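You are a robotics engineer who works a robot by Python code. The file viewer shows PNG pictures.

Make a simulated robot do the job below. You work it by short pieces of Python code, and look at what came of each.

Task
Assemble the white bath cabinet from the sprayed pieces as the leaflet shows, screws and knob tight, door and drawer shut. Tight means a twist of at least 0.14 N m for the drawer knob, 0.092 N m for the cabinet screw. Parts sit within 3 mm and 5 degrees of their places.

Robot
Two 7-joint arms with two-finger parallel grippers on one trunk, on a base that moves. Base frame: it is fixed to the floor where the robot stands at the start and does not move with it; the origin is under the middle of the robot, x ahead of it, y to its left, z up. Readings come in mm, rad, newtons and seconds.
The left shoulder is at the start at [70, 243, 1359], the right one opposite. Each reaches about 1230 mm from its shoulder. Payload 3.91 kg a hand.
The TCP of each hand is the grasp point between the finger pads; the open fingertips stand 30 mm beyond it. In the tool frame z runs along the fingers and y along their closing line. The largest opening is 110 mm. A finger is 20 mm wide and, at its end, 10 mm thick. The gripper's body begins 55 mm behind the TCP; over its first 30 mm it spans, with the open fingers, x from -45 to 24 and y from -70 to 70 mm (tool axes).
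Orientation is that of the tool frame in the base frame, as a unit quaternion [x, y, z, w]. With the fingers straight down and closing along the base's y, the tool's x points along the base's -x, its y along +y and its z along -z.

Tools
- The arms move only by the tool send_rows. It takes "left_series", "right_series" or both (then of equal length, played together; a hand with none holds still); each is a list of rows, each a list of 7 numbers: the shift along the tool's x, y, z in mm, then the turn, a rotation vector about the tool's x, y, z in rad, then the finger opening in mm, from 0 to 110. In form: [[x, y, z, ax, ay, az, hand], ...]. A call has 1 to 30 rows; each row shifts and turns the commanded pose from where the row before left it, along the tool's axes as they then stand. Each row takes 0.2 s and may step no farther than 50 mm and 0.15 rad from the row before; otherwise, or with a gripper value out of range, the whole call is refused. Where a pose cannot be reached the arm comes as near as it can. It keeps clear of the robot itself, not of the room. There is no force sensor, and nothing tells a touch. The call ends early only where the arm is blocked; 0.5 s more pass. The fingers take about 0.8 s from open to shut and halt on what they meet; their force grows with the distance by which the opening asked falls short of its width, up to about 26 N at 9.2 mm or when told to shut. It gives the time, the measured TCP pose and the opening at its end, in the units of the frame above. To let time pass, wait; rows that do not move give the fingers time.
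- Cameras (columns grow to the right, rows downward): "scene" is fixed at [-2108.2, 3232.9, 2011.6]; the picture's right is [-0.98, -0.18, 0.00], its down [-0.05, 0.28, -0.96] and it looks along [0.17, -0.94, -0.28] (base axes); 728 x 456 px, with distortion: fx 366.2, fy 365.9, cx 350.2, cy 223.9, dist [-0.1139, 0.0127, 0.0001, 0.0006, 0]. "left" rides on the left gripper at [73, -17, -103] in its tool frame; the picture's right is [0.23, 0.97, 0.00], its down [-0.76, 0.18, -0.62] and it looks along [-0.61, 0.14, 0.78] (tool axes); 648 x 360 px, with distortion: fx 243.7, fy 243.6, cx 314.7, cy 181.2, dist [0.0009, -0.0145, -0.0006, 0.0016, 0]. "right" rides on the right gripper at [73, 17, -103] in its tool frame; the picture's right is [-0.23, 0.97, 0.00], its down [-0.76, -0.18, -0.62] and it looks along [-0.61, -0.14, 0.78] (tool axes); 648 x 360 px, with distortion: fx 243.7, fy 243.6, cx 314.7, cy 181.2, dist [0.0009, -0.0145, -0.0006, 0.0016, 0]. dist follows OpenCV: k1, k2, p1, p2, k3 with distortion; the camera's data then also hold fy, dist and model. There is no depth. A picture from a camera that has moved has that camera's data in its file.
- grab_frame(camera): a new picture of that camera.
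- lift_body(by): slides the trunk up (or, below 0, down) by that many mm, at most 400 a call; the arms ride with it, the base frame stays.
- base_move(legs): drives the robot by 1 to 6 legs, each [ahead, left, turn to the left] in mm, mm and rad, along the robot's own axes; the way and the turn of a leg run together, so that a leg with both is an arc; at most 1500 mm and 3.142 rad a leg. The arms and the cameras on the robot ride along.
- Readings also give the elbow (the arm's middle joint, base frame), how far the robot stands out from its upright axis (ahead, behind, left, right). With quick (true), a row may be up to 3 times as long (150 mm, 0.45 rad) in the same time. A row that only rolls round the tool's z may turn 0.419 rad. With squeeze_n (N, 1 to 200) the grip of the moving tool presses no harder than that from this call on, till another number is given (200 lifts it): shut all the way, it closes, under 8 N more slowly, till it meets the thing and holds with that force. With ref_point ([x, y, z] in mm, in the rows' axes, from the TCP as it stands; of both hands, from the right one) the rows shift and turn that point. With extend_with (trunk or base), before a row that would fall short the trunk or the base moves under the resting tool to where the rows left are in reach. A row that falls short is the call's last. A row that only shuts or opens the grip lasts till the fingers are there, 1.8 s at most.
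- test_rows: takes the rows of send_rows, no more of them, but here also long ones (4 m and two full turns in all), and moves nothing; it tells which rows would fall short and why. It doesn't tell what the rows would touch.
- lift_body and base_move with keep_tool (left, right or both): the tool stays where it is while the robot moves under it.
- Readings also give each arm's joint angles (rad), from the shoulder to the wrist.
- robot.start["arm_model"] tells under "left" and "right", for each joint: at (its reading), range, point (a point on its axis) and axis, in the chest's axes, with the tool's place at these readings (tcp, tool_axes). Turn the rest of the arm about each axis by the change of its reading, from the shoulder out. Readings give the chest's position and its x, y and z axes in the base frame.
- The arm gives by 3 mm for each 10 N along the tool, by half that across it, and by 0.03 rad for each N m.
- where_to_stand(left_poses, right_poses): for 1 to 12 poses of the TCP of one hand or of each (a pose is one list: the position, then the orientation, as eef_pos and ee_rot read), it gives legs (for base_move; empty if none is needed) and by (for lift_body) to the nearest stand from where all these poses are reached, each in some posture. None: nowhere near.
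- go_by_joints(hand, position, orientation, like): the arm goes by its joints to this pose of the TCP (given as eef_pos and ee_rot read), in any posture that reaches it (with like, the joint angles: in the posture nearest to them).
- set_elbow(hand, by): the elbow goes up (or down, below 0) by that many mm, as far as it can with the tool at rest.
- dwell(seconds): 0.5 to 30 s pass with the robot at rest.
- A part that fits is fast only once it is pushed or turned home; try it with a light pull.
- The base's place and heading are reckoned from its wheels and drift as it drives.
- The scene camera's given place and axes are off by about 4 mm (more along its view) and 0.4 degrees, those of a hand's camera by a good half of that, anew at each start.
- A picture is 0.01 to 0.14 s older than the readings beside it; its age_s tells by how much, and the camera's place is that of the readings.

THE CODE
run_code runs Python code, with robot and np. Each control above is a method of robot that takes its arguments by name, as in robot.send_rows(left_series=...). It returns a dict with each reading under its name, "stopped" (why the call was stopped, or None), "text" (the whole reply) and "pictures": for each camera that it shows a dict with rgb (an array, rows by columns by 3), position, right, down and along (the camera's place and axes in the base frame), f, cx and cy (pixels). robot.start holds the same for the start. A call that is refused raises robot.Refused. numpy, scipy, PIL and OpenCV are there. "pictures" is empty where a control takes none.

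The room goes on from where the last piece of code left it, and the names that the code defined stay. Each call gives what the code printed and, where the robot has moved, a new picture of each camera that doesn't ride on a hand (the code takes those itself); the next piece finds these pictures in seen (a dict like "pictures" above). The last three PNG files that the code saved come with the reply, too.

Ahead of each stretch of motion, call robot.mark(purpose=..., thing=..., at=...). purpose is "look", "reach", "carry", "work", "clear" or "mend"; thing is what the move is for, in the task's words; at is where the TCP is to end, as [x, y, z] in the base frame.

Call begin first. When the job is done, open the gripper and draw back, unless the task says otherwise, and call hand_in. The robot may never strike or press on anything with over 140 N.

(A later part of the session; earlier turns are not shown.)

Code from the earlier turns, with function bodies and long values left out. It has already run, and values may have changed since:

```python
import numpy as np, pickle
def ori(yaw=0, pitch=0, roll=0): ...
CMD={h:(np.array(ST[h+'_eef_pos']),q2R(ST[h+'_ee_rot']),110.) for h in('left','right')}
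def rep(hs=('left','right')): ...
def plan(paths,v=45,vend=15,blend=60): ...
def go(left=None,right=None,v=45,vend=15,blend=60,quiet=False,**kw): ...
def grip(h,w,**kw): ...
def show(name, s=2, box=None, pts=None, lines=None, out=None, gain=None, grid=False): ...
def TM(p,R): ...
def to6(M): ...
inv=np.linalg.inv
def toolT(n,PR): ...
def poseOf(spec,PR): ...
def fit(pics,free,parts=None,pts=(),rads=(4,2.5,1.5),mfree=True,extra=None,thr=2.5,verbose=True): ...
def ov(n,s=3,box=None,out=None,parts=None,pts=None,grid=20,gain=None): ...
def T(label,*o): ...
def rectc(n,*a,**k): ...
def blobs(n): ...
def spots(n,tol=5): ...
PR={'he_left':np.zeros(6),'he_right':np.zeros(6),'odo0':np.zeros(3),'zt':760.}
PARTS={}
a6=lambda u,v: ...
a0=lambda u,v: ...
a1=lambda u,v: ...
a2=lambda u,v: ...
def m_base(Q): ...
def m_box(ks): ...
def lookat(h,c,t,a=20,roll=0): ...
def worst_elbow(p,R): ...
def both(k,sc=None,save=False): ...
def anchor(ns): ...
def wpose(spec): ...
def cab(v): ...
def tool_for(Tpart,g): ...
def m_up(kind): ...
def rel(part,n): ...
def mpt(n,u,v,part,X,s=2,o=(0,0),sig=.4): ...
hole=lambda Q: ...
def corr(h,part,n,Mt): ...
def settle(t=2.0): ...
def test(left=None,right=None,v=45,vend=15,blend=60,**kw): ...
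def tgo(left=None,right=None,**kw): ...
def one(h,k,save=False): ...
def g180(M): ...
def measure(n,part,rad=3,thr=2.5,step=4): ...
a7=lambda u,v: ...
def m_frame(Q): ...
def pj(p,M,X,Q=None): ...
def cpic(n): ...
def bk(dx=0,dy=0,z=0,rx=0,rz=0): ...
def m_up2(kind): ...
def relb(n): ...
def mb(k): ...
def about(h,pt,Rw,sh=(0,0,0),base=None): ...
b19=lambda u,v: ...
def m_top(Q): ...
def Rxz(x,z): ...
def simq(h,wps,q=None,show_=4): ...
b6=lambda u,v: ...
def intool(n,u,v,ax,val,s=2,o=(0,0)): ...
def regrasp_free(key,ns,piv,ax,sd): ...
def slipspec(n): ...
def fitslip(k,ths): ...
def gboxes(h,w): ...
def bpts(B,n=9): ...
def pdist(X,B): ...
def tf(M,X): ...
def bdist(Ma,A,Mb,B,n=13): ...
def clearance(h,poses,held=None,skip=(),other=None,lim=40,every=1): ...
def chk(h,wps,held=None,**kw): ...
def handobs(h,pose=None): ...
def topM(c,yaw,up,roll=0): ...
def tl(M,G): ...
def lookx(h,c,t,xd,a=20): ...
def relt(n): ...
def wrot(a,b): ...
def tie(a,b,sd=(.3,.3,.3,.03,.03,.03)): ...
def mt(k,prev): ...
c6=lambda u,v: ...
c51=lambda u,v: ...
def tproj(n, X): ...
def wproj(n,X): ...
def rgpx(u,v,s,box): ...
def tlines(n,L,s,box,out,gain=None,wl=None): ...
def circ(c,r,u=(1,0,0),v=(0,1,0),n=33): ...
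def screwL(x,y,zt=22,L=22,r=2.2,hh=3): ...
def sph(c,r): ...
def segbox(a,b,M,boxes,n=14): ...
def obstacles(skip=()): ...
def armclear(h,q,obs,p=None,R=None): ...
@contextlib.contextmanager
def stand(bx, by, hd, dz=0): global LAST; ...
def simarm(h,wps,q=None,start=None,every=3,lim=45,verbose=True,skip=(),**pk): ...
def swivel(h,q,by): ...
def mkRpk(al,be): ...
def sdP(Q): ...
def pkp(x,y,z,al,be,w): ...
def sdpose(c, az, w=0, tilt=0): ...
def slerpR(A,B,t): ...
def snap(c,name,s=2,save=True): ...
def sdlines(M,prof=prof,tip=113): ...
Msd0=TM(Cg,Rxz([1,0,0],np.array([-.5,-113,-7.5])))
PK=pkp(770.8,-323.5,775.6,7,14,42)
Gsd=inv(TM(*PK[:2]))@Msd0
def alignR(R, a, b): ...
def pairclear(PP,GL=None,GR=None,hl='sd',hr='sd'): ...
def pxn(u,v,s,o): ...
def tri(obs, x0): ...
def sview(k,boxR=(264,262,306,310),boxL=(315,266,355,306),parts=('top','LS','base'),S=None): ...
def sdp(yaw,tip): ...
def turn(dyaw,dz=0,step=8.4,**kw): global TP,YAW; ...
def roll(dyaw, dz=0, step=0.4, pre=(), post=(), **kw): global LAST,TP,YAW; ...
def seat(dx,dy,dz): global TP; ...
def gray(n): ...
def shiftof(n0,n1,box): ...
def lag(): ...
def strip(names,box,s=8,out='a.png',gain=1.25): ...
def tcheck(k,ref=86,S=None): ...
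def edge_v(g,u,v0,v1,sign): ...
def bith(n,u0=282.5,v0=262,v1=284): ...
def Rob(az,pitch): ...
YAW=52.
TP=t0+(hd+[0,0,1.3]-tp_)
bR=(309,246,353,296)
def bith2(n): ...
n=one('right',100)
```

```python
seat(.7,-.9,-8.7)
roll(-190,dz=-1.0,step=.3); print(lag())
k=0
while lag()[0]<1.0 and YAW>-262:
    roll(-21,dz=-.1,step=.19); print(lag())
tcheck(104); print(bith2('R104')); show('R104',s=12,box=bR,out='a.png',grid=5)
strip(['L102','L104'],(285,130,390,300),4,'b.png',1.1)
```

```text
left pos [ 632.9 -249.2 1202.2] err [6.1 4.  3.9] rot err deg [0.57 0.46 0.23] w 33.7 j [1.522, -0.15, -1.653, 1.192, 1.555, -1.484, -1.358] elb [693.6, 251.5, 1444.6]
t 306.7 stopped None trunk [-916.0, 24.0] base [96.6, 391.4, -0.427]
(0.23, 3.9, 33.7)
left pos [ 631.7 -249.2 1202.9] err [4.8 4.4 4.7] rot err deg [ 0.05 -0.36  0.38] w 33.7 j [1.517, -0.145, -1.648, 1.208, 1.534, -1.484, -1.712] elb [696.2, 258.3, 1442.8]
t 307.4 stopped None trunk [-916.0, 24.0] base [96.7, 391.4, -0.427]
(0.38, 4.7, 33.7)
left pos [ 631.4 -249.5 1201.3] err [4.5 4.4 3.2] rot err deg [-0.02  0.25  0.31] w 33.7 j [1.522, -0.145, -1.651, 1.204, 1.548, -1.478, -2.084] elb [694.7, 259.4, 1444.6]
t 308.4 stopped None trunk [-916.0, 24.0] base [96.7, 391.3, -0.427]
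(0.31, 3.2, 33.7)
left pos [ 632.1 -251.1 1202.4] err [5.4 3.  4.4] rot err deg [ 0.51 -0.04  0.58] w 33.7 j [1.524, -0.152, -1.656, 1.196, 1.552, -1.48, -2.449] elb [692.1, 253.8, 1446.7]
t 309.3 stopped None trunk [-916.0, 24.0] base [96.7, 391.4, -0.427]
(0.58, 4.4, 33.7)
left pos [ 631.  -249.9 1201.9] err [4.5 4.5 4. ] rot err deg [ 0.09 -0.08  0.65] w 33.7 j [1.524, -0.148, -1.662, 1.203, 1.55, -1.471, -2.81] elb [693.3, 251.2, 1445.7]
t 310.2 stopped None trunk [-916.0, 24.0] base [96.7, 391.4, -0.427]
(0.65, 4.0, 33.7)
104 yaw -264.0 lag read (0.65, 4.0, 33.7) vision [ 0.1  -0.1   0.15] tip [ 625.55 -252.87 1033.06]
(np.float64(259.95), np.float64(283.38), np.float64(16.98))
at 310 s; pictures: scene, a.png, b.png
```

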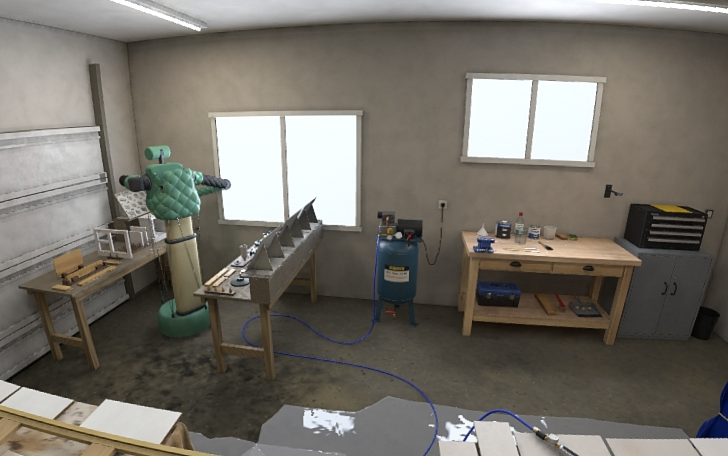

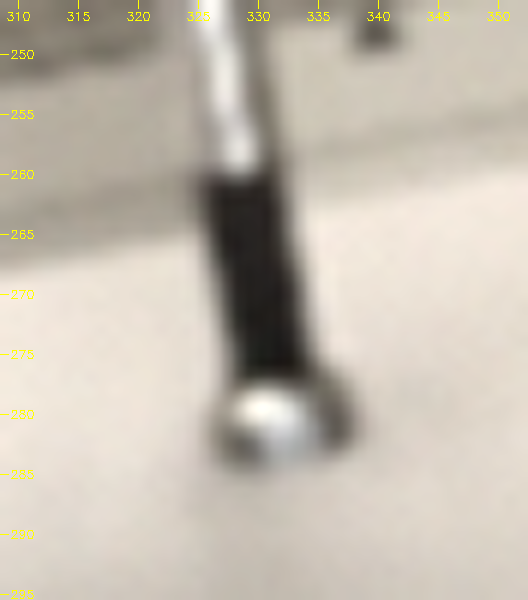

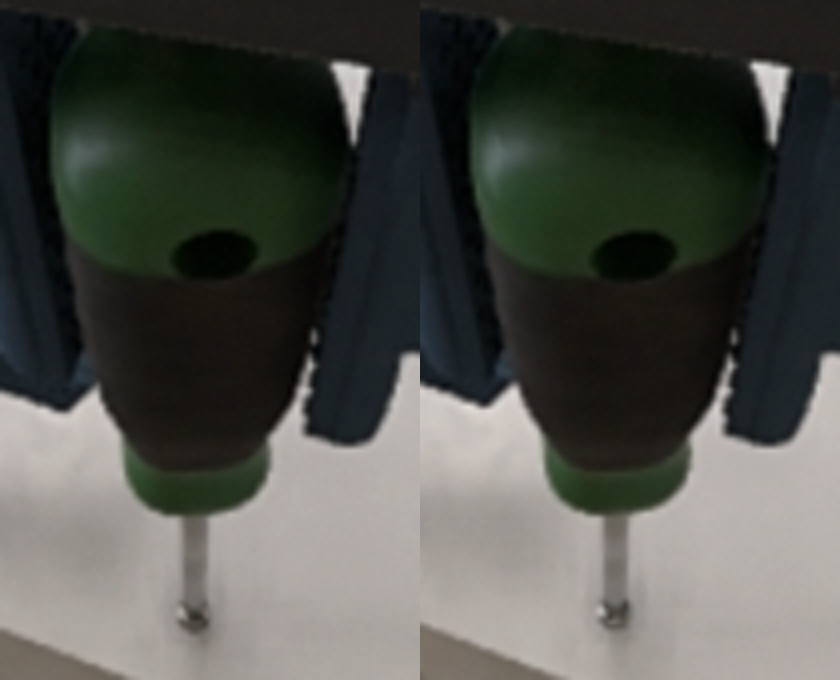

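```python
roll(184,step=.40,pre=(4.7,4))
ns=sview(105,boxR=bR,parts=('top','RS','base'))
```

```text
left pos [ 629.7 -249.7 1204.9] err [ 4.2  3.2 -1.7] rot err deg [0.15 0.18 0.23] w 33.7 j [1.515, -0.141, -1.634, 1.216, 1.532, -1.494, 0.401] elb [696.1, 258.3, 1442.5]
t 312.7 stopped None trunk [-921.0, 19.0] base [96.7, 391.4, -0.427]
tip est [[ 624.89 -253.55 1036.98]] cmd tip [ 626.03 -253.59 1037.41]
at 313 s; pictures: scene, a.png, b.png
```

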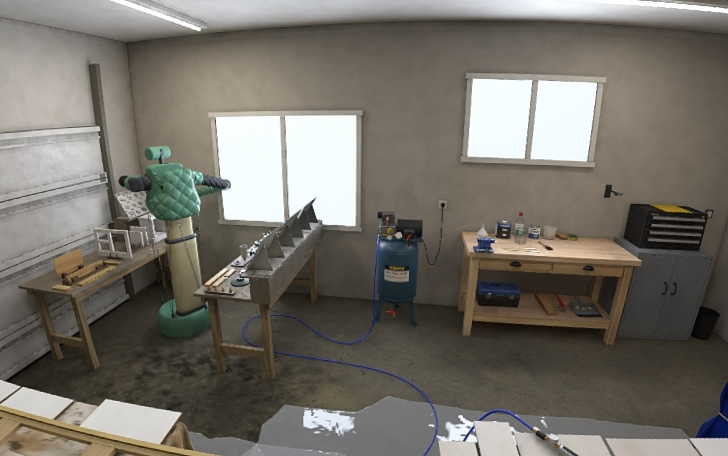

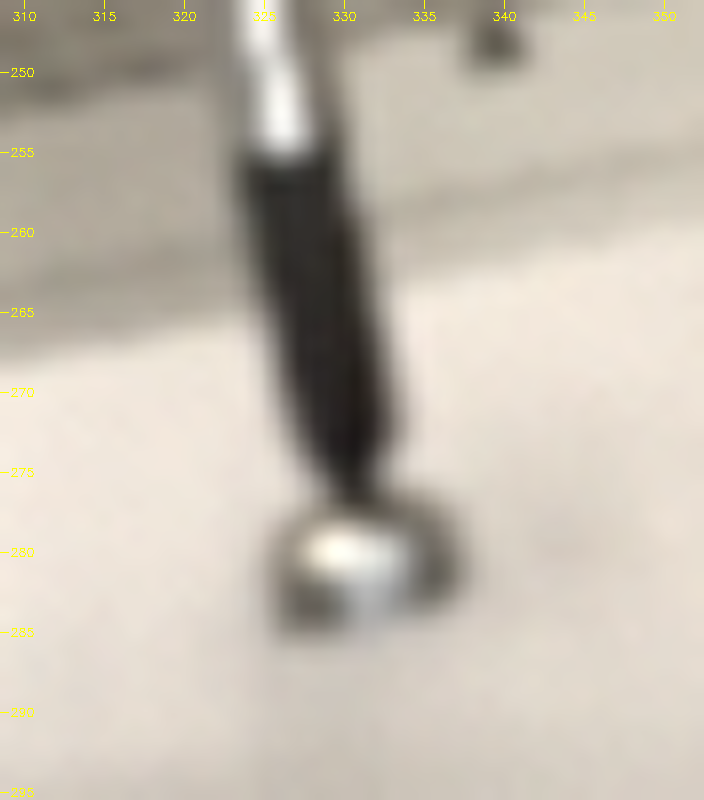

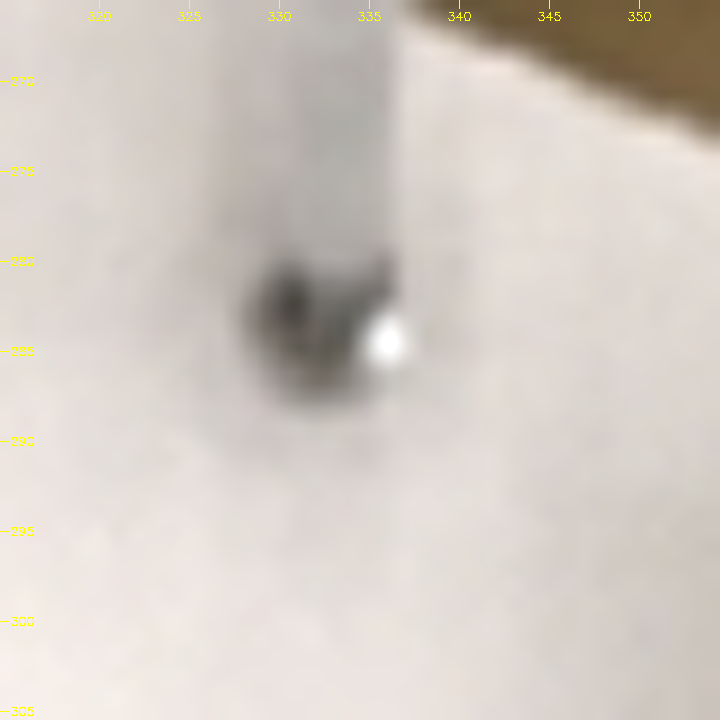

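```python
seat(1.0,-.2,-9.0); print(lag())
while YAW>-262:
    roll(-16,dz=-.05,step=.15); l=lag(); print(YAW,l)
    if l[0]>=1.0: break
tcheck(106); print(bith2('R106')); show('R106',s=12,box=bR,out='a.png',grid=5)
strip(['L104','L106'],(285,130,390,300),4,'b.png',1.1)
```

```text
(0.55, 4.0, 33.7)
left pos [ 632.2 -247.7 1201.9] err [5.4 5.3 4.3] rot err deg [-0.21  0.58  0.49] w 33.7 j [1.511, -0.14, -1.642, 1.208, 1.539, -1.48, 0.115] elb [697.8, 257.1, 1438.7]
t 314.9 stopped None trunk [-921.0, 19.0] base [96.7, 391.3, -0.427]
-96.0 (0.49, 4.3, 33.7)
left pos [ 632.4 -249.  1201.6] err [5.4 3.9 4.1] rot err deg [0.03 0.16 0.56] w 33.7 j [1.508, -0.141, -1.637, 1.21, 1.531, -1.485, -0.157] elb [697.2, 256.5, 1440.0]
t 315.7 stopped None trunk [-921.0, 19.0] base [96.7, 391.3, -0.427]
-112.0 (0.56, 4.1, 33.7)
left pos [ 632.8 -247.5 1200.9] err [5.6 5.4 3.4] rot err deg [-0.05  0.36  0.72] w 33.7 j [1.522, -0.141, -1.644, 1.21, 1.548, -1.482, -0.436] elb [699.2, 255.2, 1443.1]
t 316.5 stopped None trunk [-921.0, 19.0] base [96.6, 391.3, -0.427]
-128.0 (0.72, 3.4, 33.7)
left pos [ 632.9 -247.9 1200.9] err [5.4 5.1 3.5] rot err deg [0.11 0.4  0.98] w 33.7 j [1.517, -0.143, -1.639, 1.206, 1.541, -1.491, -0.712] elb [695.0, 254.3, 1441.3]
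t 317.3 stopped None trunk [-915.0, 25.0] base [96.7, 391.4, -0.427]
-144.0 (0.98, 3.5, 33.7)
left pos [ 632.  -249.9 1200.1] err [4.3 3.3 2.7] rot err deg [0.28 0.4  0.87] w 33.7 j [1.534, -0.145, -1.651, 1.204, 1.564, -1.484, -0.993] elb [699.2, 253.5, 1442.0]
t 318.4 stopped None trunk [-915.0, 25.0] base [96.7, 391.3, -0.427]
-160.0 (0.87, 2.7, 33.7)
left pos [ 631.5 -249.9 1200.1] err [3.7 3.5 2.8] rot err deg [0.23 0.01 1.16] w 33.7 j [1.529, -0.145, -1.644, 1.206, 1.553, -1.491, -1.267] elb [696.2, 254.0, 1438.3]
t 319.2 stopped None trunk [-909.0, 31.0] base [96.7, 391.4, -0.427]
-176.0 (1.16, 2.8, 33.7)
106 yaw -176.0 lag read (1.16, 2.8, 33.7) vision [0.2  0.21 0.62] tip [ 625.42 -253.07 1032.72]
(np.float64(261.0), np.float64(283.96), np.float64(16.63))
at 319 s; pictures: scene, a.png, b.png
```

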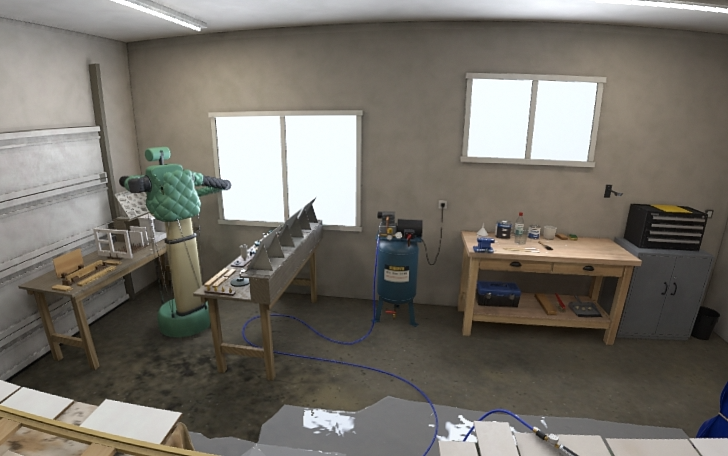

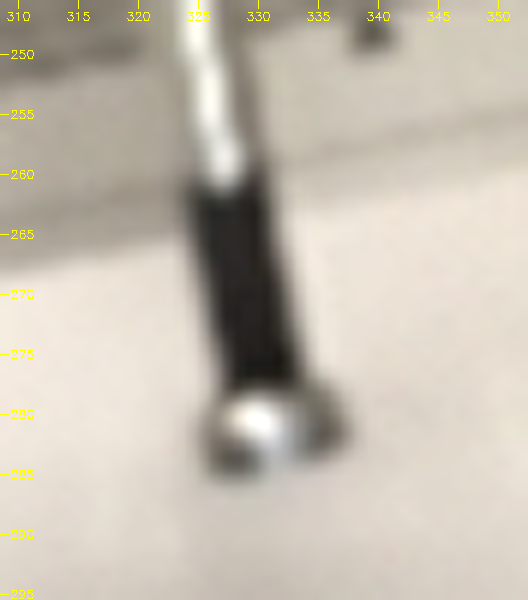

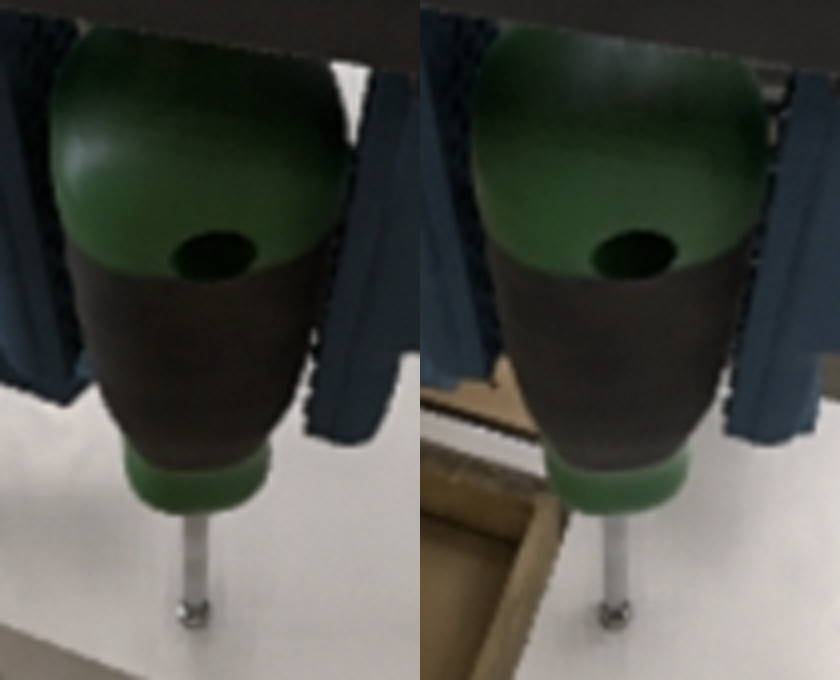

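```python
GL=TM(np.array([-.3,.3,56.2]),np.eye(3))
def hov(c,az,pitch):
    R=Rob(az,pitch); return (np.array(c,float)-R@Gsd[:3,3],R,0)
for az,pitch,c in ((60,30,[670,-130,1185]),(75,30,[680,-110,1185]),(45,35,[670,-160,1185])):
    print('=======',az,pitch,c)
    H=hov(c,az,pitch); Ms=TM(*H[:2])@Gsd; zs=Ms[:3,2]
    Rl=Rxz(H[1][:,2],zs); pl=Ms[:3,3]-zs*56.2
    pre=(H[0]-H[1][:,2]*45,H[1],50)
    wr_=[(np.array([575,-255,1130.]),Rob(20,28),60),pre,(H[0],H[1],46)]
    q,P=simarm('right',wr_,every=100)
    back=[pkp(748,-240,1140,20,27,0),pkp(752,-300,1085,22,6,0),pkp(757,-323,960,24,11,0),pkp(764,-326,850,22,14,0),pkp(770.5,-324,803,10,14,0),(PK[0],PK[1],0)]
    q2,P=simarm('right',back,q=q,start=H,every=4)
    ql,P=simarm('left',[sdp(YAW,TP+[0,0,45]),(pl,Rl,0)],every=100)
```

```text
======= 60 30 [670, -130, 1185]
0 [ 570. -266. 1103.] [ 0.41  1.29 -0.8   2.01  1.2  -0.27 -0.04] 0.0 [ -76. -372. 1309.]
9 [ 661. -145. 1201.] [ 0.7   0.96 -0.74  1.83  1.97 -1.07 -0.99] 0.0 [  89. -354. 1224.]
right n 10 ikerr 0.0 margin 0.5 arm clear {'wall': (41, 1)}
0 [ 667. -152. 1198.] [ 0.72  0.95 -0.75  1.81  1.95 -1.1  -1.03] 0.0 [  96. -355. 1226.]
4 [ 716. -217. 1173.] [ 0.88  0.88 -0.85  1.63  1.73 -1.31 -1.38] 0.0 [ 159. -354. 1245.]
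8 [ 743. -293. 1112.] [ 0.95  0.87 -0.98  1.56  1.32 -1.26 -1.5 ] 0.0 [ 175. -356. 1258.]
12 [ 750. -329.  948.] [ 0.82  0.79 -1.    1.32  1.33 -1.05 -1.72] 0.0 [ 184. -324. 1199.]
16 [ 767. -330.  813.] [ 0.86  0.56 -1.08  0.88  1.35 -1.17 -1.87] 0.0 [ 284. -259. 1165.]
17 [ 768. -329.  799.] [ 0.87  0.53 -1.09  0.82  1.35 -1.18 -1.89] 0.0 [ 296. -250. 1163.]
right n 18 ikerr 0.0 margin 0.67 arm clear {'top': (0, 17), 'stand': (13, 17), 'RS': (20, 17)}
0 [ 628. -253. 1214.] [ 1.53 -0.15 -1.64  1.18  1.56 -1.49 -1.31] 0.0 [ 687.  242. 1443.]
11 [ 689.  -99. 1228.] [ 1.29  0.36 -1.38  1.66  1.63 -1.03 -0.47] 0.0 [ 778.  505. 1333.]
left n 12 ikerr 0.0 margin 0.25 arm clear {}
======= 75 30 [680, -110, 1185]
0 [ 570. -266. 1103.] [ 0.41  1.29 -0.8   2.01  1.21 -0.27 -0.04] 0.0 [ -76. -372. 1309.]
11 [ 676. -126. 1201.] [ 0.77  0.86 -0.77  1.73  2.04 -1.31 -1.16] 0.0 [ 143. -341. 1212.]
right n 12 ikerr 0.0 margin 0.5 arm clear {'wall': (42, 1)}
0 [ 681. -136. 1198.] [ 0.79  0.86 -0.78  1.71  2.01 -1.32 -1.19] 0.0 [ 147. -342. 1215.]
4 [ 727. -226. 1168.] [ 0.92  0.85 -0.87  1.58  1.69 -1.38 -1.49] 0.0 [ 180. -350. 1247.]
8 [ 744. -307. 1079.] [ 0.91  0.86 -0.98  1.53  1.26 -1.21 -1.51] 0.0 [ 172. -351. 1246.]
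12 [ 753. -330.  909.] [ 0.8   0.75 -0.99  1.23  1.34 -1.04 -1.78] 0.0 [ 195. -310. 1182.]
16 [ 768. -329.  799.] [ 0.86  0.53 -1.08  0.82  1.34 -1.19 -1.89] 0.0 [ 296. -249. 1161.]
right n 17 ikerr 0.0 margin 0.63 arm clear {'top': (-1, 16), 'stand': (13, 16), 'RS': (20, 16)}
0 [ 628. -253. 1214.] [ 1.53 -0.15 -1.64  1.18  1.56 -1.49 -1.31] 0.0 [ 687.  242. 1443.]
13 [ 690.  -75. 1228.] [ 1.29  0.42 -1.41  1.78  1.41 -0.96 -0.1 ] 0.0 [ 782.  539. 1336.]
left n 14 ikerr 0.0 margin 0.25 arm clear {}
======= 45 35 [670, -160, 1185]
0 [ 570. -266. 1103.] [ 0.41  1.29 -0.8   2.01  1.2  -0.27 -0.04] 0.0 [ -76. -372. 1309.]
7 [ 659. -171. 1202.] [ 0.72  1.04 -0.78  1.91  1.76 -0.91 -0.7 ] 0.0 [  60. -369. 1254.]
right n 8 ikerr 0.0 margin 0.5 arm clear {'wall': (38, 4)}
0 [ 664. -176. 1200.] [ 0.73  1.03 -0.79  1.89  1.76 -0.94 -0.76] 0.0 [  67. -368. 1252.]
4 [ 710. -220. 1176.] [ 0.87  0.92 -0.86  1.67  1.71 -1.22 -1.25] 0.0 [ 140. -361. 1252.]
8 [ 742. -284. 1126.] [ 0.97  0.87 -0.99  1.56  1.39 -1.27 -1.51] 0.0 [ 177. -358. 1265.]
12 [ 749. -328.  957.] [ 0.84  0.8  -1.02  1.33  1.33 -1.05 -1.7 ] 0.0 [ 183. -329. 1207.]
16 [ 767. -330.  814.] [ 0.87  0.57 -1.1   0.88  1.37 -1.16 -1.87] 0.0 [ 284. -262. 1168.]
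17 [ 768. -329.  799.] [ 0.88  0.54 -1.11  0.82  1.37 -1.17 -1.89] 0.0 [ 297. -251. 1165.]
right n 18 ikerr 0.0 margin 0.63 arm clear {'top': (1, 17), 'stand': (13, 17), 'RS': (21, 17)}
0 [ 628. -253. 1214.] [ 1.53 -0.15 -1.64  1.18  1.56 -1.49 -1.31] 0.0 [ 687.  242. 1443.]
10 [ 699. -132. 1225.] [ 1.25  0.27 -1.32  1.47  1.85 -1.15 -0.88] 0.0 [ 764.  459. 1312.]
left n 11 ikerr 0.0 margin 0.25 arm clear {}
at 319 s; pictures: none, as the robot has not moved
```

```python
robot.mark(purpose='clear',thing='cabinet screw (right)',at=(CMD['left'][0]+[0,0,30]).tolist())
roll(2,step=.1,post=(6,12,16))
H=hov([680,-110,1185],75,30); Ms=TM(*H[:2])@Gsd; zs=Ms[:3,2]
Rl=Rxz(H[1][:,2],zs); pl=Ms[:3,3]-zs*56.2
wl=[(CMD['left'][0]+[25,40,25],slerpR(CMD['left'][1],Rl,.25),0),(pl,Rl,0)]
wr_=[(np.array([565,-270,1125.]),Rob(20,28),60),(np.array([600,-240,1180.]),Rob(50,29),55),(H[0]-H[1][:,2]*45,H[1],50)]
PP=plan({'left':wl,'right':wr_},v=35,vend=10); pairclear(PP,GL); clearance('left',PP['left'],held=('sd',GL)); simarm('right',wr_,every=3)
print(test(left=wl,right=wr_))
```

```text
left pos [ 633.7 -249.5 1231.5] err [5.9 3.9 0.2] rot err deg [0.   0.   0.19] w 33.7 j [1.559, -0.134, -1.625, 1.225, 1.569, -1.508, -1.237] elb [698.6, 259.3, 1456.0]
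t 320.6 stopped None trunk [-909.0, 31.0] base [96.6, 391.4, -0.427]
[[ 93.  98. 105. 104. 100.  93.  87.  81.  75.  68.  60.  51.  43.  37.  35.  35.]
 [ 42.  42.  44.  45.  44.  44.  45.  46.  43.  38.  32.  27.  25.  24.  25.  25.]]
left 16 {('sd', 'top'): (np.float64(32.8), 0)}
0 [ 567. -270. 1102.] [ 0.4   1.3  -0.79  2.01  1.23 -0.26 -0.06] 0.0 [ -79. -374. 1311.]
3 [ 580. -257. 1149.] [ 0.39  1.22 -0.61  1.93  1.93 -0.62 -0.87] 0.0 [ -58. -369. 1281.]
6 [ 613. -225. 1188.] [ 0.57  1.08 -0.63  1.82  2.05 -1.04 -1.08] 0.0 [  17. -365. 1243.]
9 [ 659. -171. 1219.] [ 0.75  0.91 -0.71  1.72  2.07 -1.33 -1.16] 0.0 [ 119. -352. 1222.]
10 [ 666. -164. 1224.] [ 0.77  0.89 -0.72  1.71  2.07 -1.37 -1.17] 0.0 [ 133. -350. 1221.]
right n 11 ikerr 0.0 margin 0.51 arm clear {'wall': (41, 0)}
True
at 321 s; pictures: scene
```

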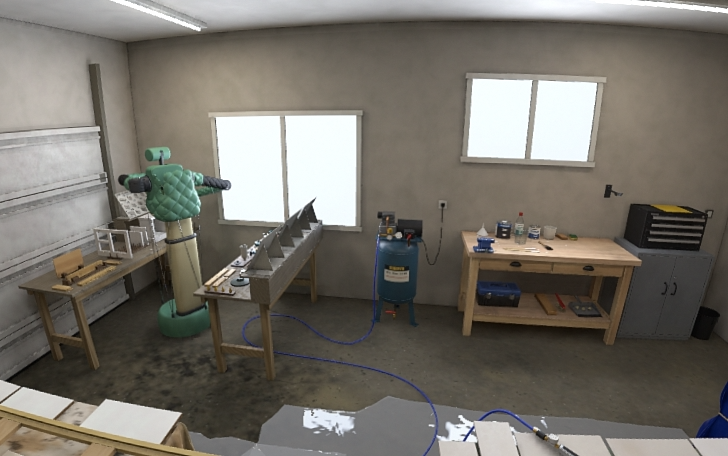

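```python
robot.mark(purpose='carry',thing='screwdriver',at=pl.tolist())
go(left=wl,right=wr_,v=35,vend=10)
LAST=robot.set_elbow(hand='right',by=165); rep(['right'])
settle(); ns=both(107); fit(ns,{},parts=['top','holder'])
Msd=toolT('L107',PR)@GL
tlines('R107',[],4,(230,130,430,360),'a.png',wl=sdlines(Msd)); ov('L107',s=2,out='b.png')
print(to6(inv(toolT('R107',PR))@Msd),to6(Gsd))
```

```text
left pos [ 692.7  -71.5 1228.6] err [2.6 3.6 0.7] rot err deg [ 0.2  -0.02  0.32] w 33.7 j [1.309, 0.429, -1.429, 1.815, 1.381, -0.953, -0.047] elb [792.0, 548.8, 1346.3]
right pos [ 668.2 -159.9 1220.7] err [ 2.7  4.2 -2.8] rot err deg [0.08 0.05 0.58] w 50.0 j [0.838, 0.955, -0.843, 1.726, 2.152, -1.297, -1.234] elb [121.3, -356.9, 1268.0]
t 325.1 stopped None trunk [-918.0, 22.0] base [96.7, 391.4, -0.427]
right pos [ 668.1 -160.2 1220.8] err [ 2.6  3.9 -2.7] rot err deg [0.04 0.02 0.66] w 50.0 j [1.45, 1.063, -1.682, 1.728, 2.552, -1.037, -1.51] elb [136.3, -395.2, 1429.6]
t 327.5 stopped None trunk [-918.0, 22.0] base [96.6, 391.3, -0.427]
L107 top:70/0.12 pts [] m [ 0.59 -0.51  1.25 -0.01  0.05  0.04]
R107 top:27/0.18 pts [] m [ 1.17 -0.19  0.02  0.    0.12 -0.06]
[   3.683    1.049   65.737 -137.276   -0.91  -115.382] [  5.361   0.012  22.766 -82.603  72.338 -68.222]
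at 327 s; pictures: scene, a.png, b.png
```

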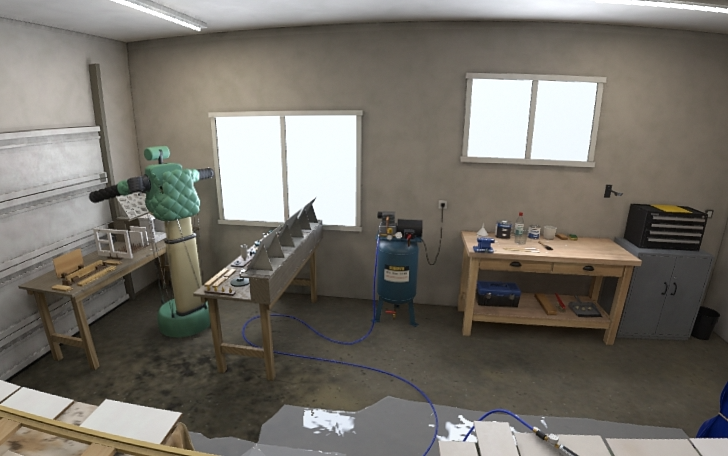

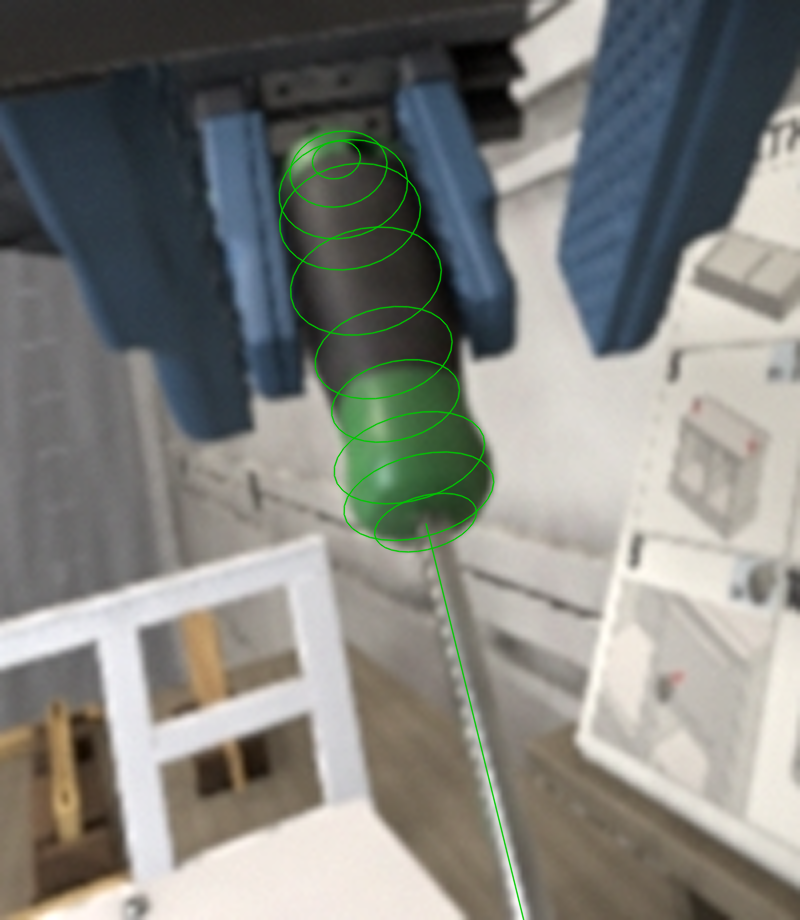

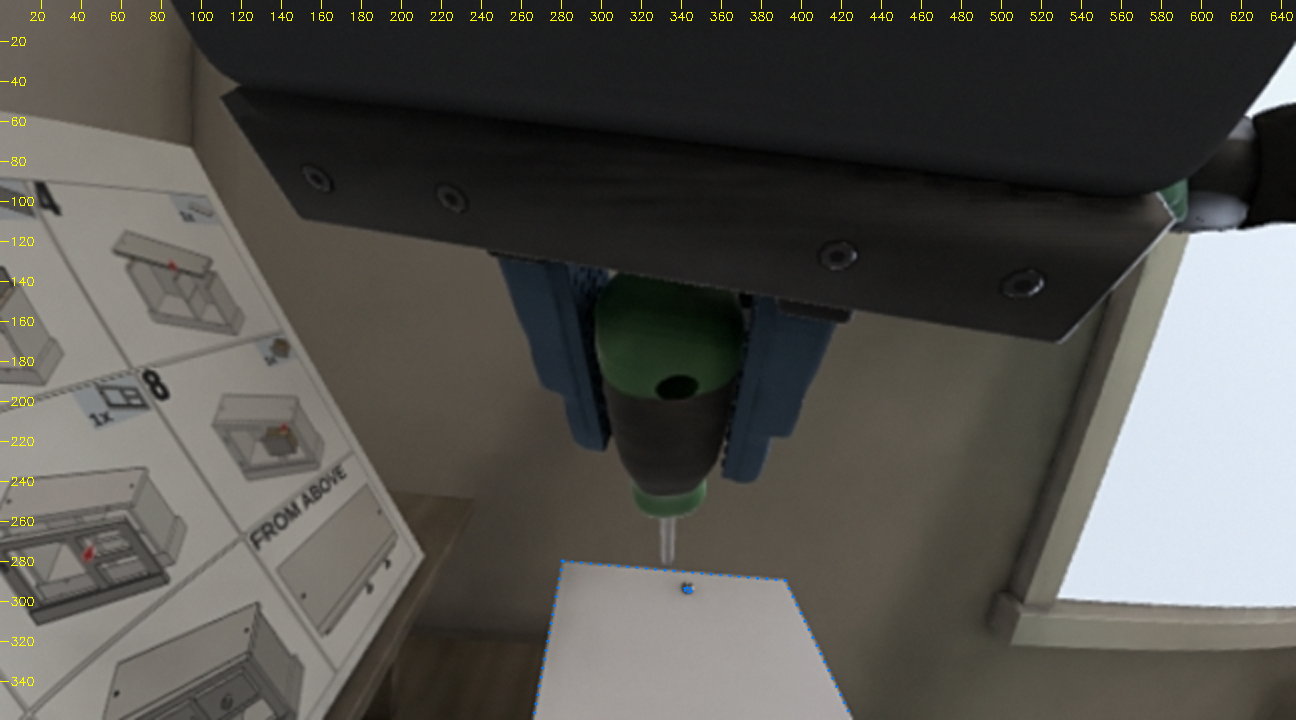

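```python
anchor(ns)
c=CMD['right']; pr_=c[0]+c[1]@np.array([-2.5,1.0,42.5])
robot.mark(purpose='reach',thing='screwdriver',at=pr_.tolist())
go(right=[(pr_,c[1],42)],v=20,vend=8)
settle(1.5); n=one('right',108)
tlines(n,[tf(Gsd,x) for x in sdlines(np.eye(4))],4,(230,110,430,360),'a.png')
```

```text
left true-cmd [-2.34 -1.87  0.93] [0.17 0.04 0.01]
right true-cmd [-0.64 -1.35 -1.24] [-0.19  0.08  0.22]
right pos [ 677.5 -122.7 1200.9] err [ 3.9  5.8 -2.2] rot err deg [-0.03 -0.13  0.47] w 42.3 j [1.415, 1.025, -1.686, 1.756, 2.524, -0.963, -1.496] elb [154.4, -393.0, 1425.6]
t 329.0 stopped None trunk [-924.0, 16.0] base [96.7, 391.3, -0.427]
at 329 s; pictures: scene, a.png
```

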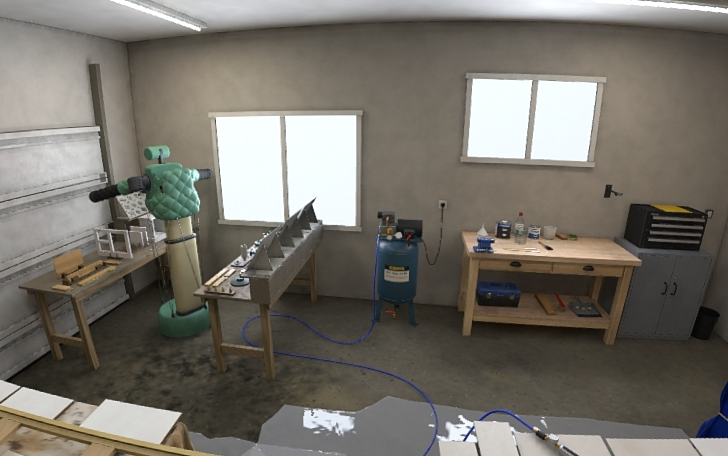

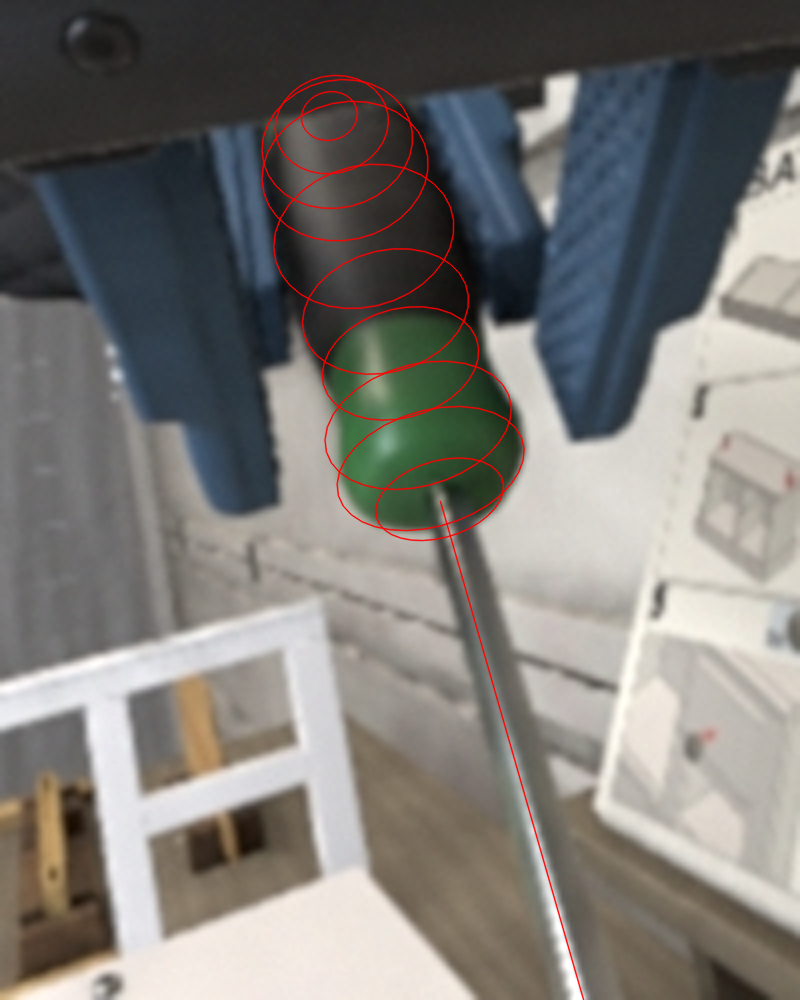

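```python
grip('right',0)
robot.mark(purpose='clear',thing='screwdriver',at=(CMD['left'][0]-CMD['left'][1][:,2]*130).tolist())
grip('left',50)
c=CMD['left']
go(left=[(c[0]-c[1][:,2]*130,c[1],55)],v=40,vend=15)
settle(1); n=one('right',109)
tlines(n,[tf(Gsd,x) for x in sdlines(np.eye(4))],4,(230,110,430,360),'a.png')
back=[pkp(748,-240,1140,20,27,0),pkp(752,-300,1085,22,6,0),pkp(757,-323,960,24,11,0),pkp(764,-326,850,22,14,0),pkp(770.5,-324,803,10,14,0),pkp(770.8,-323.5,783,7.5,14,0)]
q2,P=simarm('right',back,every=3); clearance('right',P,held=('sd',Gsd),lim=30)
print(test(right=back))
```

```text
right pos [ 677.4 -122.9 1201.1] err [ 3.8  5.6 -2. ] rot err deg [ 0.12 -0.07  0.34] w 27.3 j [1.415, 1.026, -1.686, 1.758, 2.525, -0.962, -1.494] elb [151.8, -390.8, 1426.7]
t 329.8 stopped None trunk [-924.0, 16.0] base [96.7, 391.4, -0.427]
left pos [ 693.7  -72.5 1227.4] err [ 6.   4.5 -1.4] rot err deg [-0.36  0.04  0.22] w 49.5 j [1.302, 0.431, -1.431, 1.817, 1.375, -0.944, -0.052] elb [790.4, 553.5, 1345.4]
t 330.4 stopped None trunk [-924.0, 16.0] base [96.7, 391.3, -0.427]
left pos [ 716.    10.1 1327.5] err [ 4.9  6.6 -0.7] rot err deg [-0.37 -0.05  0.42] w 54.7 j [1.377, 0.579, -1.34, 1.944, 1.51, -1.037, -0.07] elb [796.8, 628.5, 1398.9]
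t 332.6 stopped None trunk [-924.0, 16.0] base [96.7, 391.4, -0.427]
0 [ 679. -138. 1200.] [ 1.42  1.01 -1.7   1.71  2.49 -0.98 -1.52] 0.0 [ 162. -395. 1423.]
3 [ 714. -202. 1177.] [ 1.49  0.97 -1.75  1.61  2.24 -0.98 -1.62] 0.0 [ 186. -391. 1442.]
6 [ 741. -269. 1141.] [ 1.55  0.93 -1.85  1.55  1.91 -0.88 -1.61] 0.0 [ 203. -388. 1457.]
9 [ 745. -316. 1040.] [ 1.47  0.89 -1.94  1.47  1.68 -0.71 -1.52] 0.0 [ 221. -381. 1428.]
12 [ 752. -330.  914.] [ 1.26  0.8  -1.85  1.23  1.86 -0.65 -1.81] 0.0 [ 253. -354. 1344.]
15 [ 767. -330.  820.] [ 1.16  0.59 -1.85  0.88  1.97 -0.87 -1.92] 0.0 [ 331. -292. 1283.]
16 [ 768. -329.  806.] [ 1.15  0.56 -1.85  0.81  1.98 -0.9  -1.94] 0.0 [ 343. -279. 1272.]
right n 17 ikerr 0.0 margin 0.37 arm clear {'wall': (20, 0), 'stand': (14, 16), 'top': (33, 16)}
right 17 {('fingers', 'table'): (np.float64(12.5), 16), ('body', 'stand'): (np.float64(9.8), 14), ('body', 'drawer'): (np.float64(24.2), 16), ('sd', 'table'): (np.float64(6.6), 16), ('sd', 'RS'): (np.float64(21.0), 10), ('body', 'top'): (np.float64(16.2), 10), ('sd', 'top'): (np.float64(19.7), 9)}
True
at 333 s; pictures: scene, a.png
```

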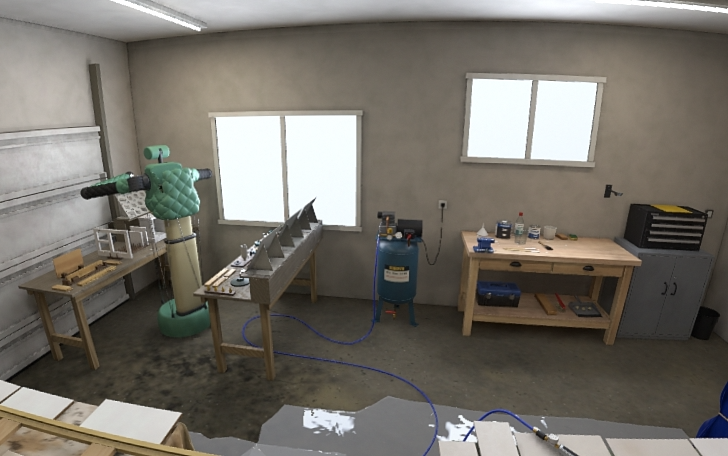

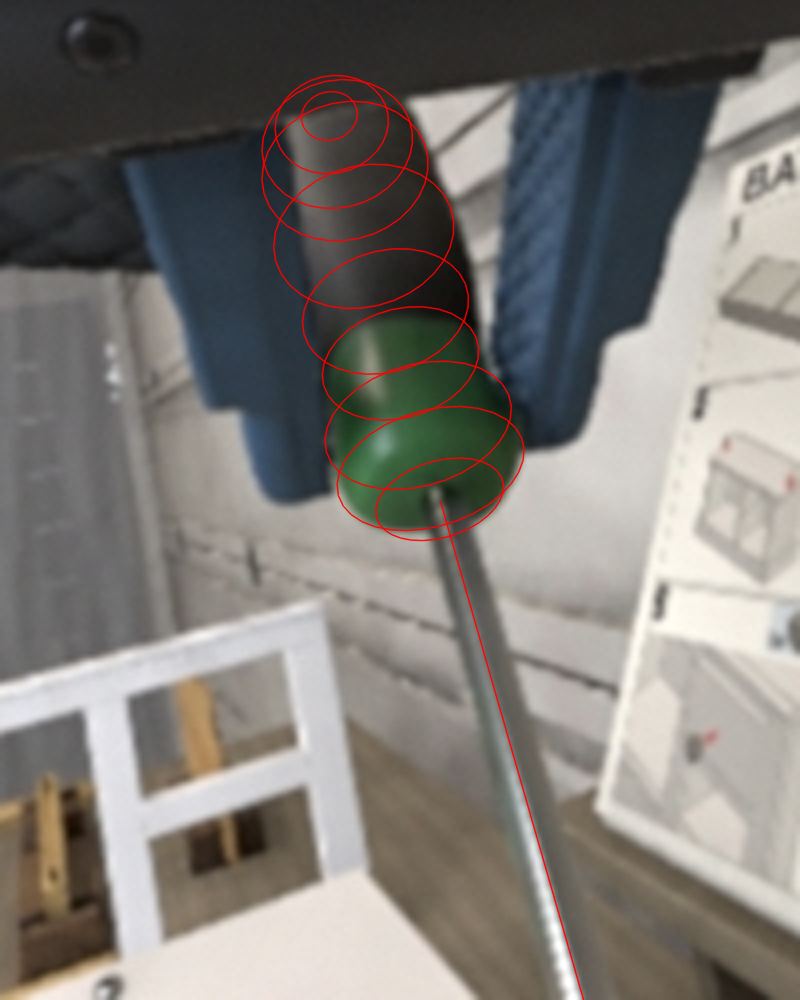

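```python
robot.mark(purpose='carry',thing='screwdriver',at=PK[0].tolist())
go(right=back,v=38,vend=8)
settle(); n=one('right',110); fit([n],{},parts=['base']); print(to6(toolT(n,PR)),CMD['right'][0]); anchor([n])
ov(n,s=2,out='a.png')
```

```text
right pos [ 772.2 -322.9  805.7] err [ 4.4  6.4 -0.4] rot err deg [ 0.24 -0.12  0.22] w 27.5 j [1.166, 0.592, -1.861, 0.885, 1.965, -0.873, -1.904] elb [334.3, -286.0, 1285.3]
t 337.7 stopped None trunk [-924.0, 16.0] base [96.7, 391.4, -0.427]
R110 base:78/0.42 pts [] m [-1.12 -0.55  0.67  0.02  0.05 -0.06]
[ 766.579 -326.224  805.403 -117.082  115.368    6.584] [ 767.76  -329.306  806.088]
right true-cmd [-1.18  3.08 -0.69] [ 0.21 -0.26 -0.1 ]
at 338 s; pictures: scene, a.png
```

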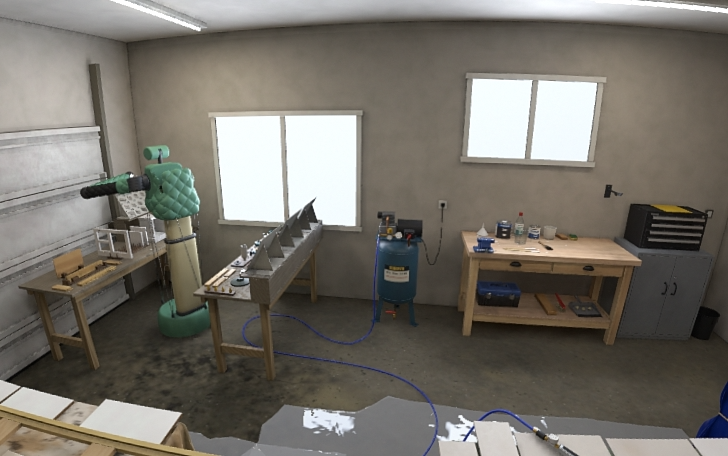

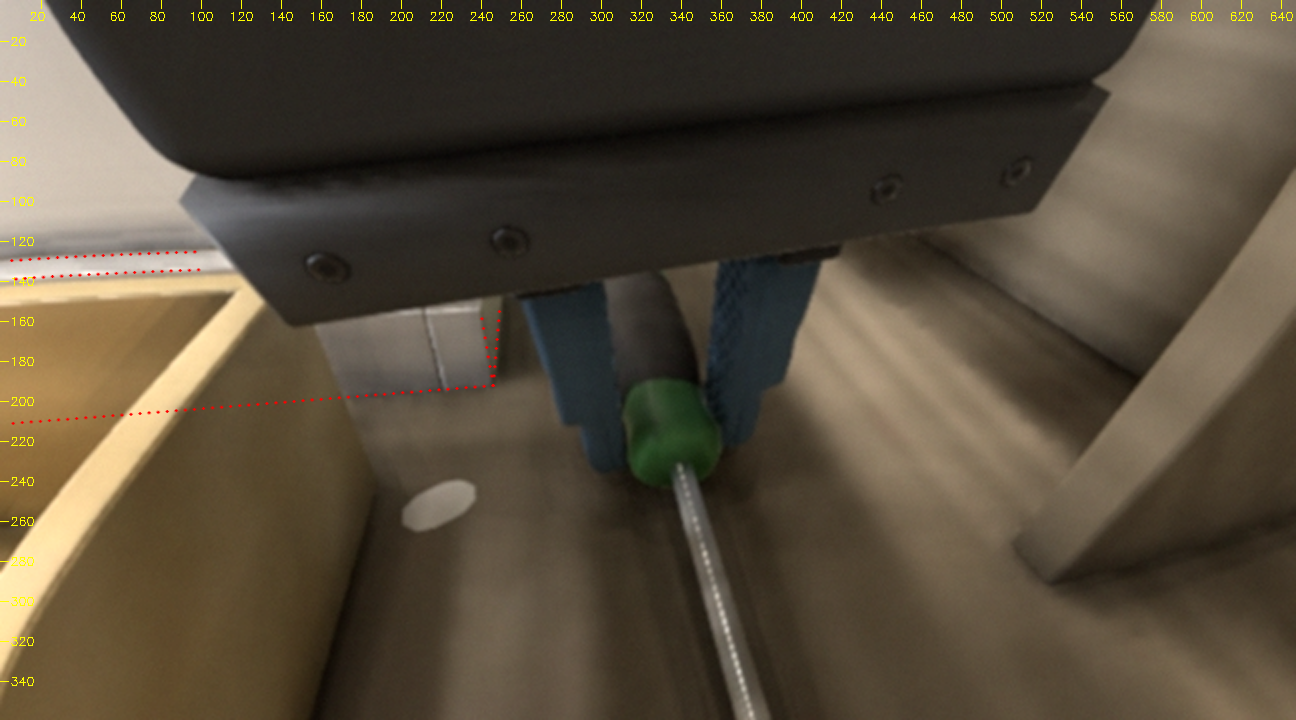

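```python
go(right=[(PK[0]+[0,.5,-.2],PK[1],0)],v=5,vend=4)
robot.mark(purpose='clear',thing='screwdriver',at=[740,-280,1130])
grip('right',42)
go(right=[pkp(770.5,-325,800,9,13.5,44),pkp(768,-327,818,14,12,44)],v=20,vend=15,quiet=True)
settle(1); n=one('right',111); fit([n],{},parts=['base']); tlines(n,[],3,(200,110,480,360),'a.png',wl=sdlines(Msd0),gain=2)
```

```text
right pos [ 772.1 -325.7  799.1] err [4.1 3.1 0.6] rot err deg [-0.09  0.03  0.2 ] w 27.5 j [1.162, 0.569, -1.88, 0.846, 1.986, -0.876, -1.922] elb [341.2, -278.7, 1282.5]
t 338.9 stopped None trunk [-924.0, 16.0] base [96.7, 391.3, -0.427]
right pos [ 772.4 -325.8  798.8] err [4.4 3.  0.3] rot err deg [0.07 0.03 0.21] w 42.6 j [1.161, 0.567, -1.876, 0.841, 1.99, -0.88, -1.927] elb [344.2, -274.2, 1278.6]
t 339.7 stopped None trunk [-924.0, 16.0] base [96.7, 391.3, -0.427]
R111 base:81/0.33 pts [2.1] m [-1.76 -0.27  0.96 -0.02 -0.03 -0.09]
at 341 s; pictures: scene, a.png
```

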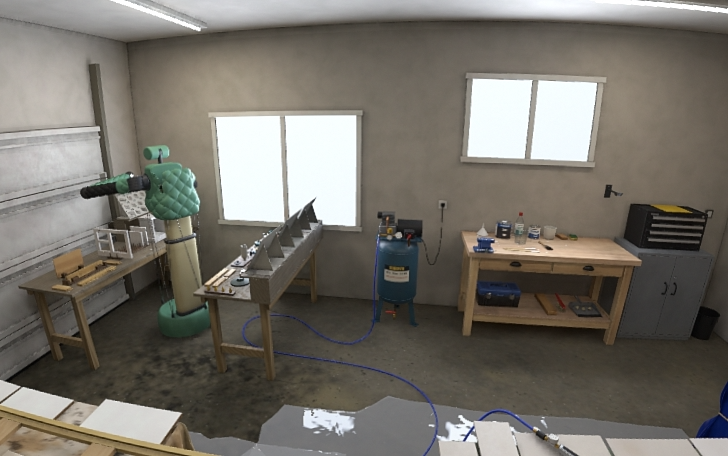

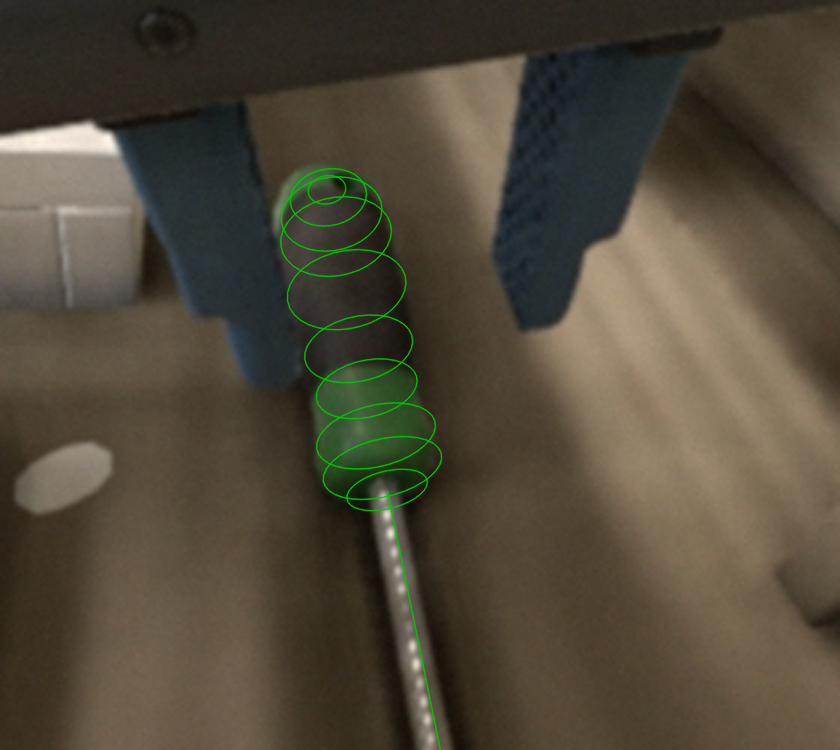

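```python
ST2=(-140,412,0)
with stand(*ST2) as ride: rp,rR=ride([0,0,0],np.eye(3))
prem=lambda p,R:(rR.T@(np.array(p,float)-rp),rR.T@R)
SHp=poseOf('SH0',PR); print(to6(SHp),PARTS['shelf'](PR)[0])
pr0,Rr0=prem([635,280,1120],ori(0)); pl0,Rl0=prem([330,830,1250],ori(-55,15))
wr_=[pkp(764,-327,850,22,13,44),pkp(757,-324,960,24,10,44),pkp(752,-300,1085,22,4,44),(np.array([745,-200,1135.]),ori(40,0),44),(pr0,Rr0,40)]
wl=[(np.array([715,250,1310.]),slerpR(CMD['left'][1],Rl0,.5),55),(pl0,Rl0,55)]
PP=plan({'left':wl,'right':wr_},v=42,vend=15); pairclear(PP)
qr,_=simarm('right',wr_,every=4); ql,_=simarm('left',wl,every=4); clearance('right',PP['right'],lim=30); clearance('left',PP['left'])
print(test(left=wl,right=wr_))
```

```text
[559.646 280.202 780.899   0.134   0.036  -0.026] [[0, 151.4148526691923, -7.115123802503288, 7.115123802503288, 0, 149.97843176606062]]
[[382. 388. 390. 395. 400. 403. 406. 410. 413. 414. 418. 424. 432. 441. 451. 462. 473. 485. 498. 509. 514. 518. 514. 512. 511.]]
0 [ 760. -332.  853.] [ 1.21  0.7  -1.88  1.06  1.93 -0.71 -1.87] 0.0 [ 295. -325. 1313.]
4 [ 746. -320. 1018.] [ 1.46  0.88 -1.96  1.44  1.68 -0.67 -1.53] 0.0 [ 228. -378. 1421.]
8 [ 744. -265. 1117.] [ 1.65  0.85 -2.02  1.62  1.51 -0.94 -0.9 ] 0.0 [ 245. -375. 1490.]
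12 [ 745. -208. 1132.] [ 1.69  0.74 -2.04  1.61  1.62 -1.15 -0.36] 0.0 [ 297. -352. 1508.]
16 [ 746. -138. 1129.] [ 1.69  0.68 -2.05  1.67  1.63 -1.17  0.29] 0.0 [ 329. -335. 1513.]
20 [ 747.  -66. 1122.] [ 1.69  0.6  -2.05  1.72  1.61 -1.15  0.96] 0.0 [ 362. -314. 1514.]
22 [ 747.  -50. 1120.] [ 1.69  0.59 -2.05  1.73  1.6  -1.15  1.11] 0.0 [ 371. -309. 1514.]
right n 23 ikerr 0.0 margin 0.51 arm clear {'wall': (32, 6)}
0 [ 711.   21. 1327.] [ 1.39  0.6  -1.36  1.94  1.53 -1.04 -0.08] 0.0 [ 797.  630. 1402.]
4 [ 714.  189. 1314.] [ 1.4   0.89 -1.37  2.18  1.52 -1.14  0.05] 0.0 [ 761.  782. 1426.]
8 [ 709.  365. 1289.] [ 1.38  1.23 -1.39  2.36  1.54 -1.2   0.02] 0.0 [ 664.  938. 1448.]
12 [ 700.  538. 1257.] [ 1.33  1.6  -1.44  2.43  1.54 -1.21 -0.15] 0.0 [ 512. 1056. 1482.]
14 [ 698.  577. 1250.] [ 1.31  1.68 -1.45  2.44  1.54 -1.2  -0.2 ] 0.0 [ 474. 1074. 1492.]
left n 15 ikerr 0.0 margin 0.08 arm clear {}
right 25 {('fingers', 'top'): (np.float64(23.7), 6), ('fingers', 'stand'): (np.float64(18.9), 4), ('body', 'top'): (np.float64(15.0), 4), ('body', 'stand'): (np.float64(16.6), 0)}
left 25 {}
True
at 341 s; pictures: scene
```

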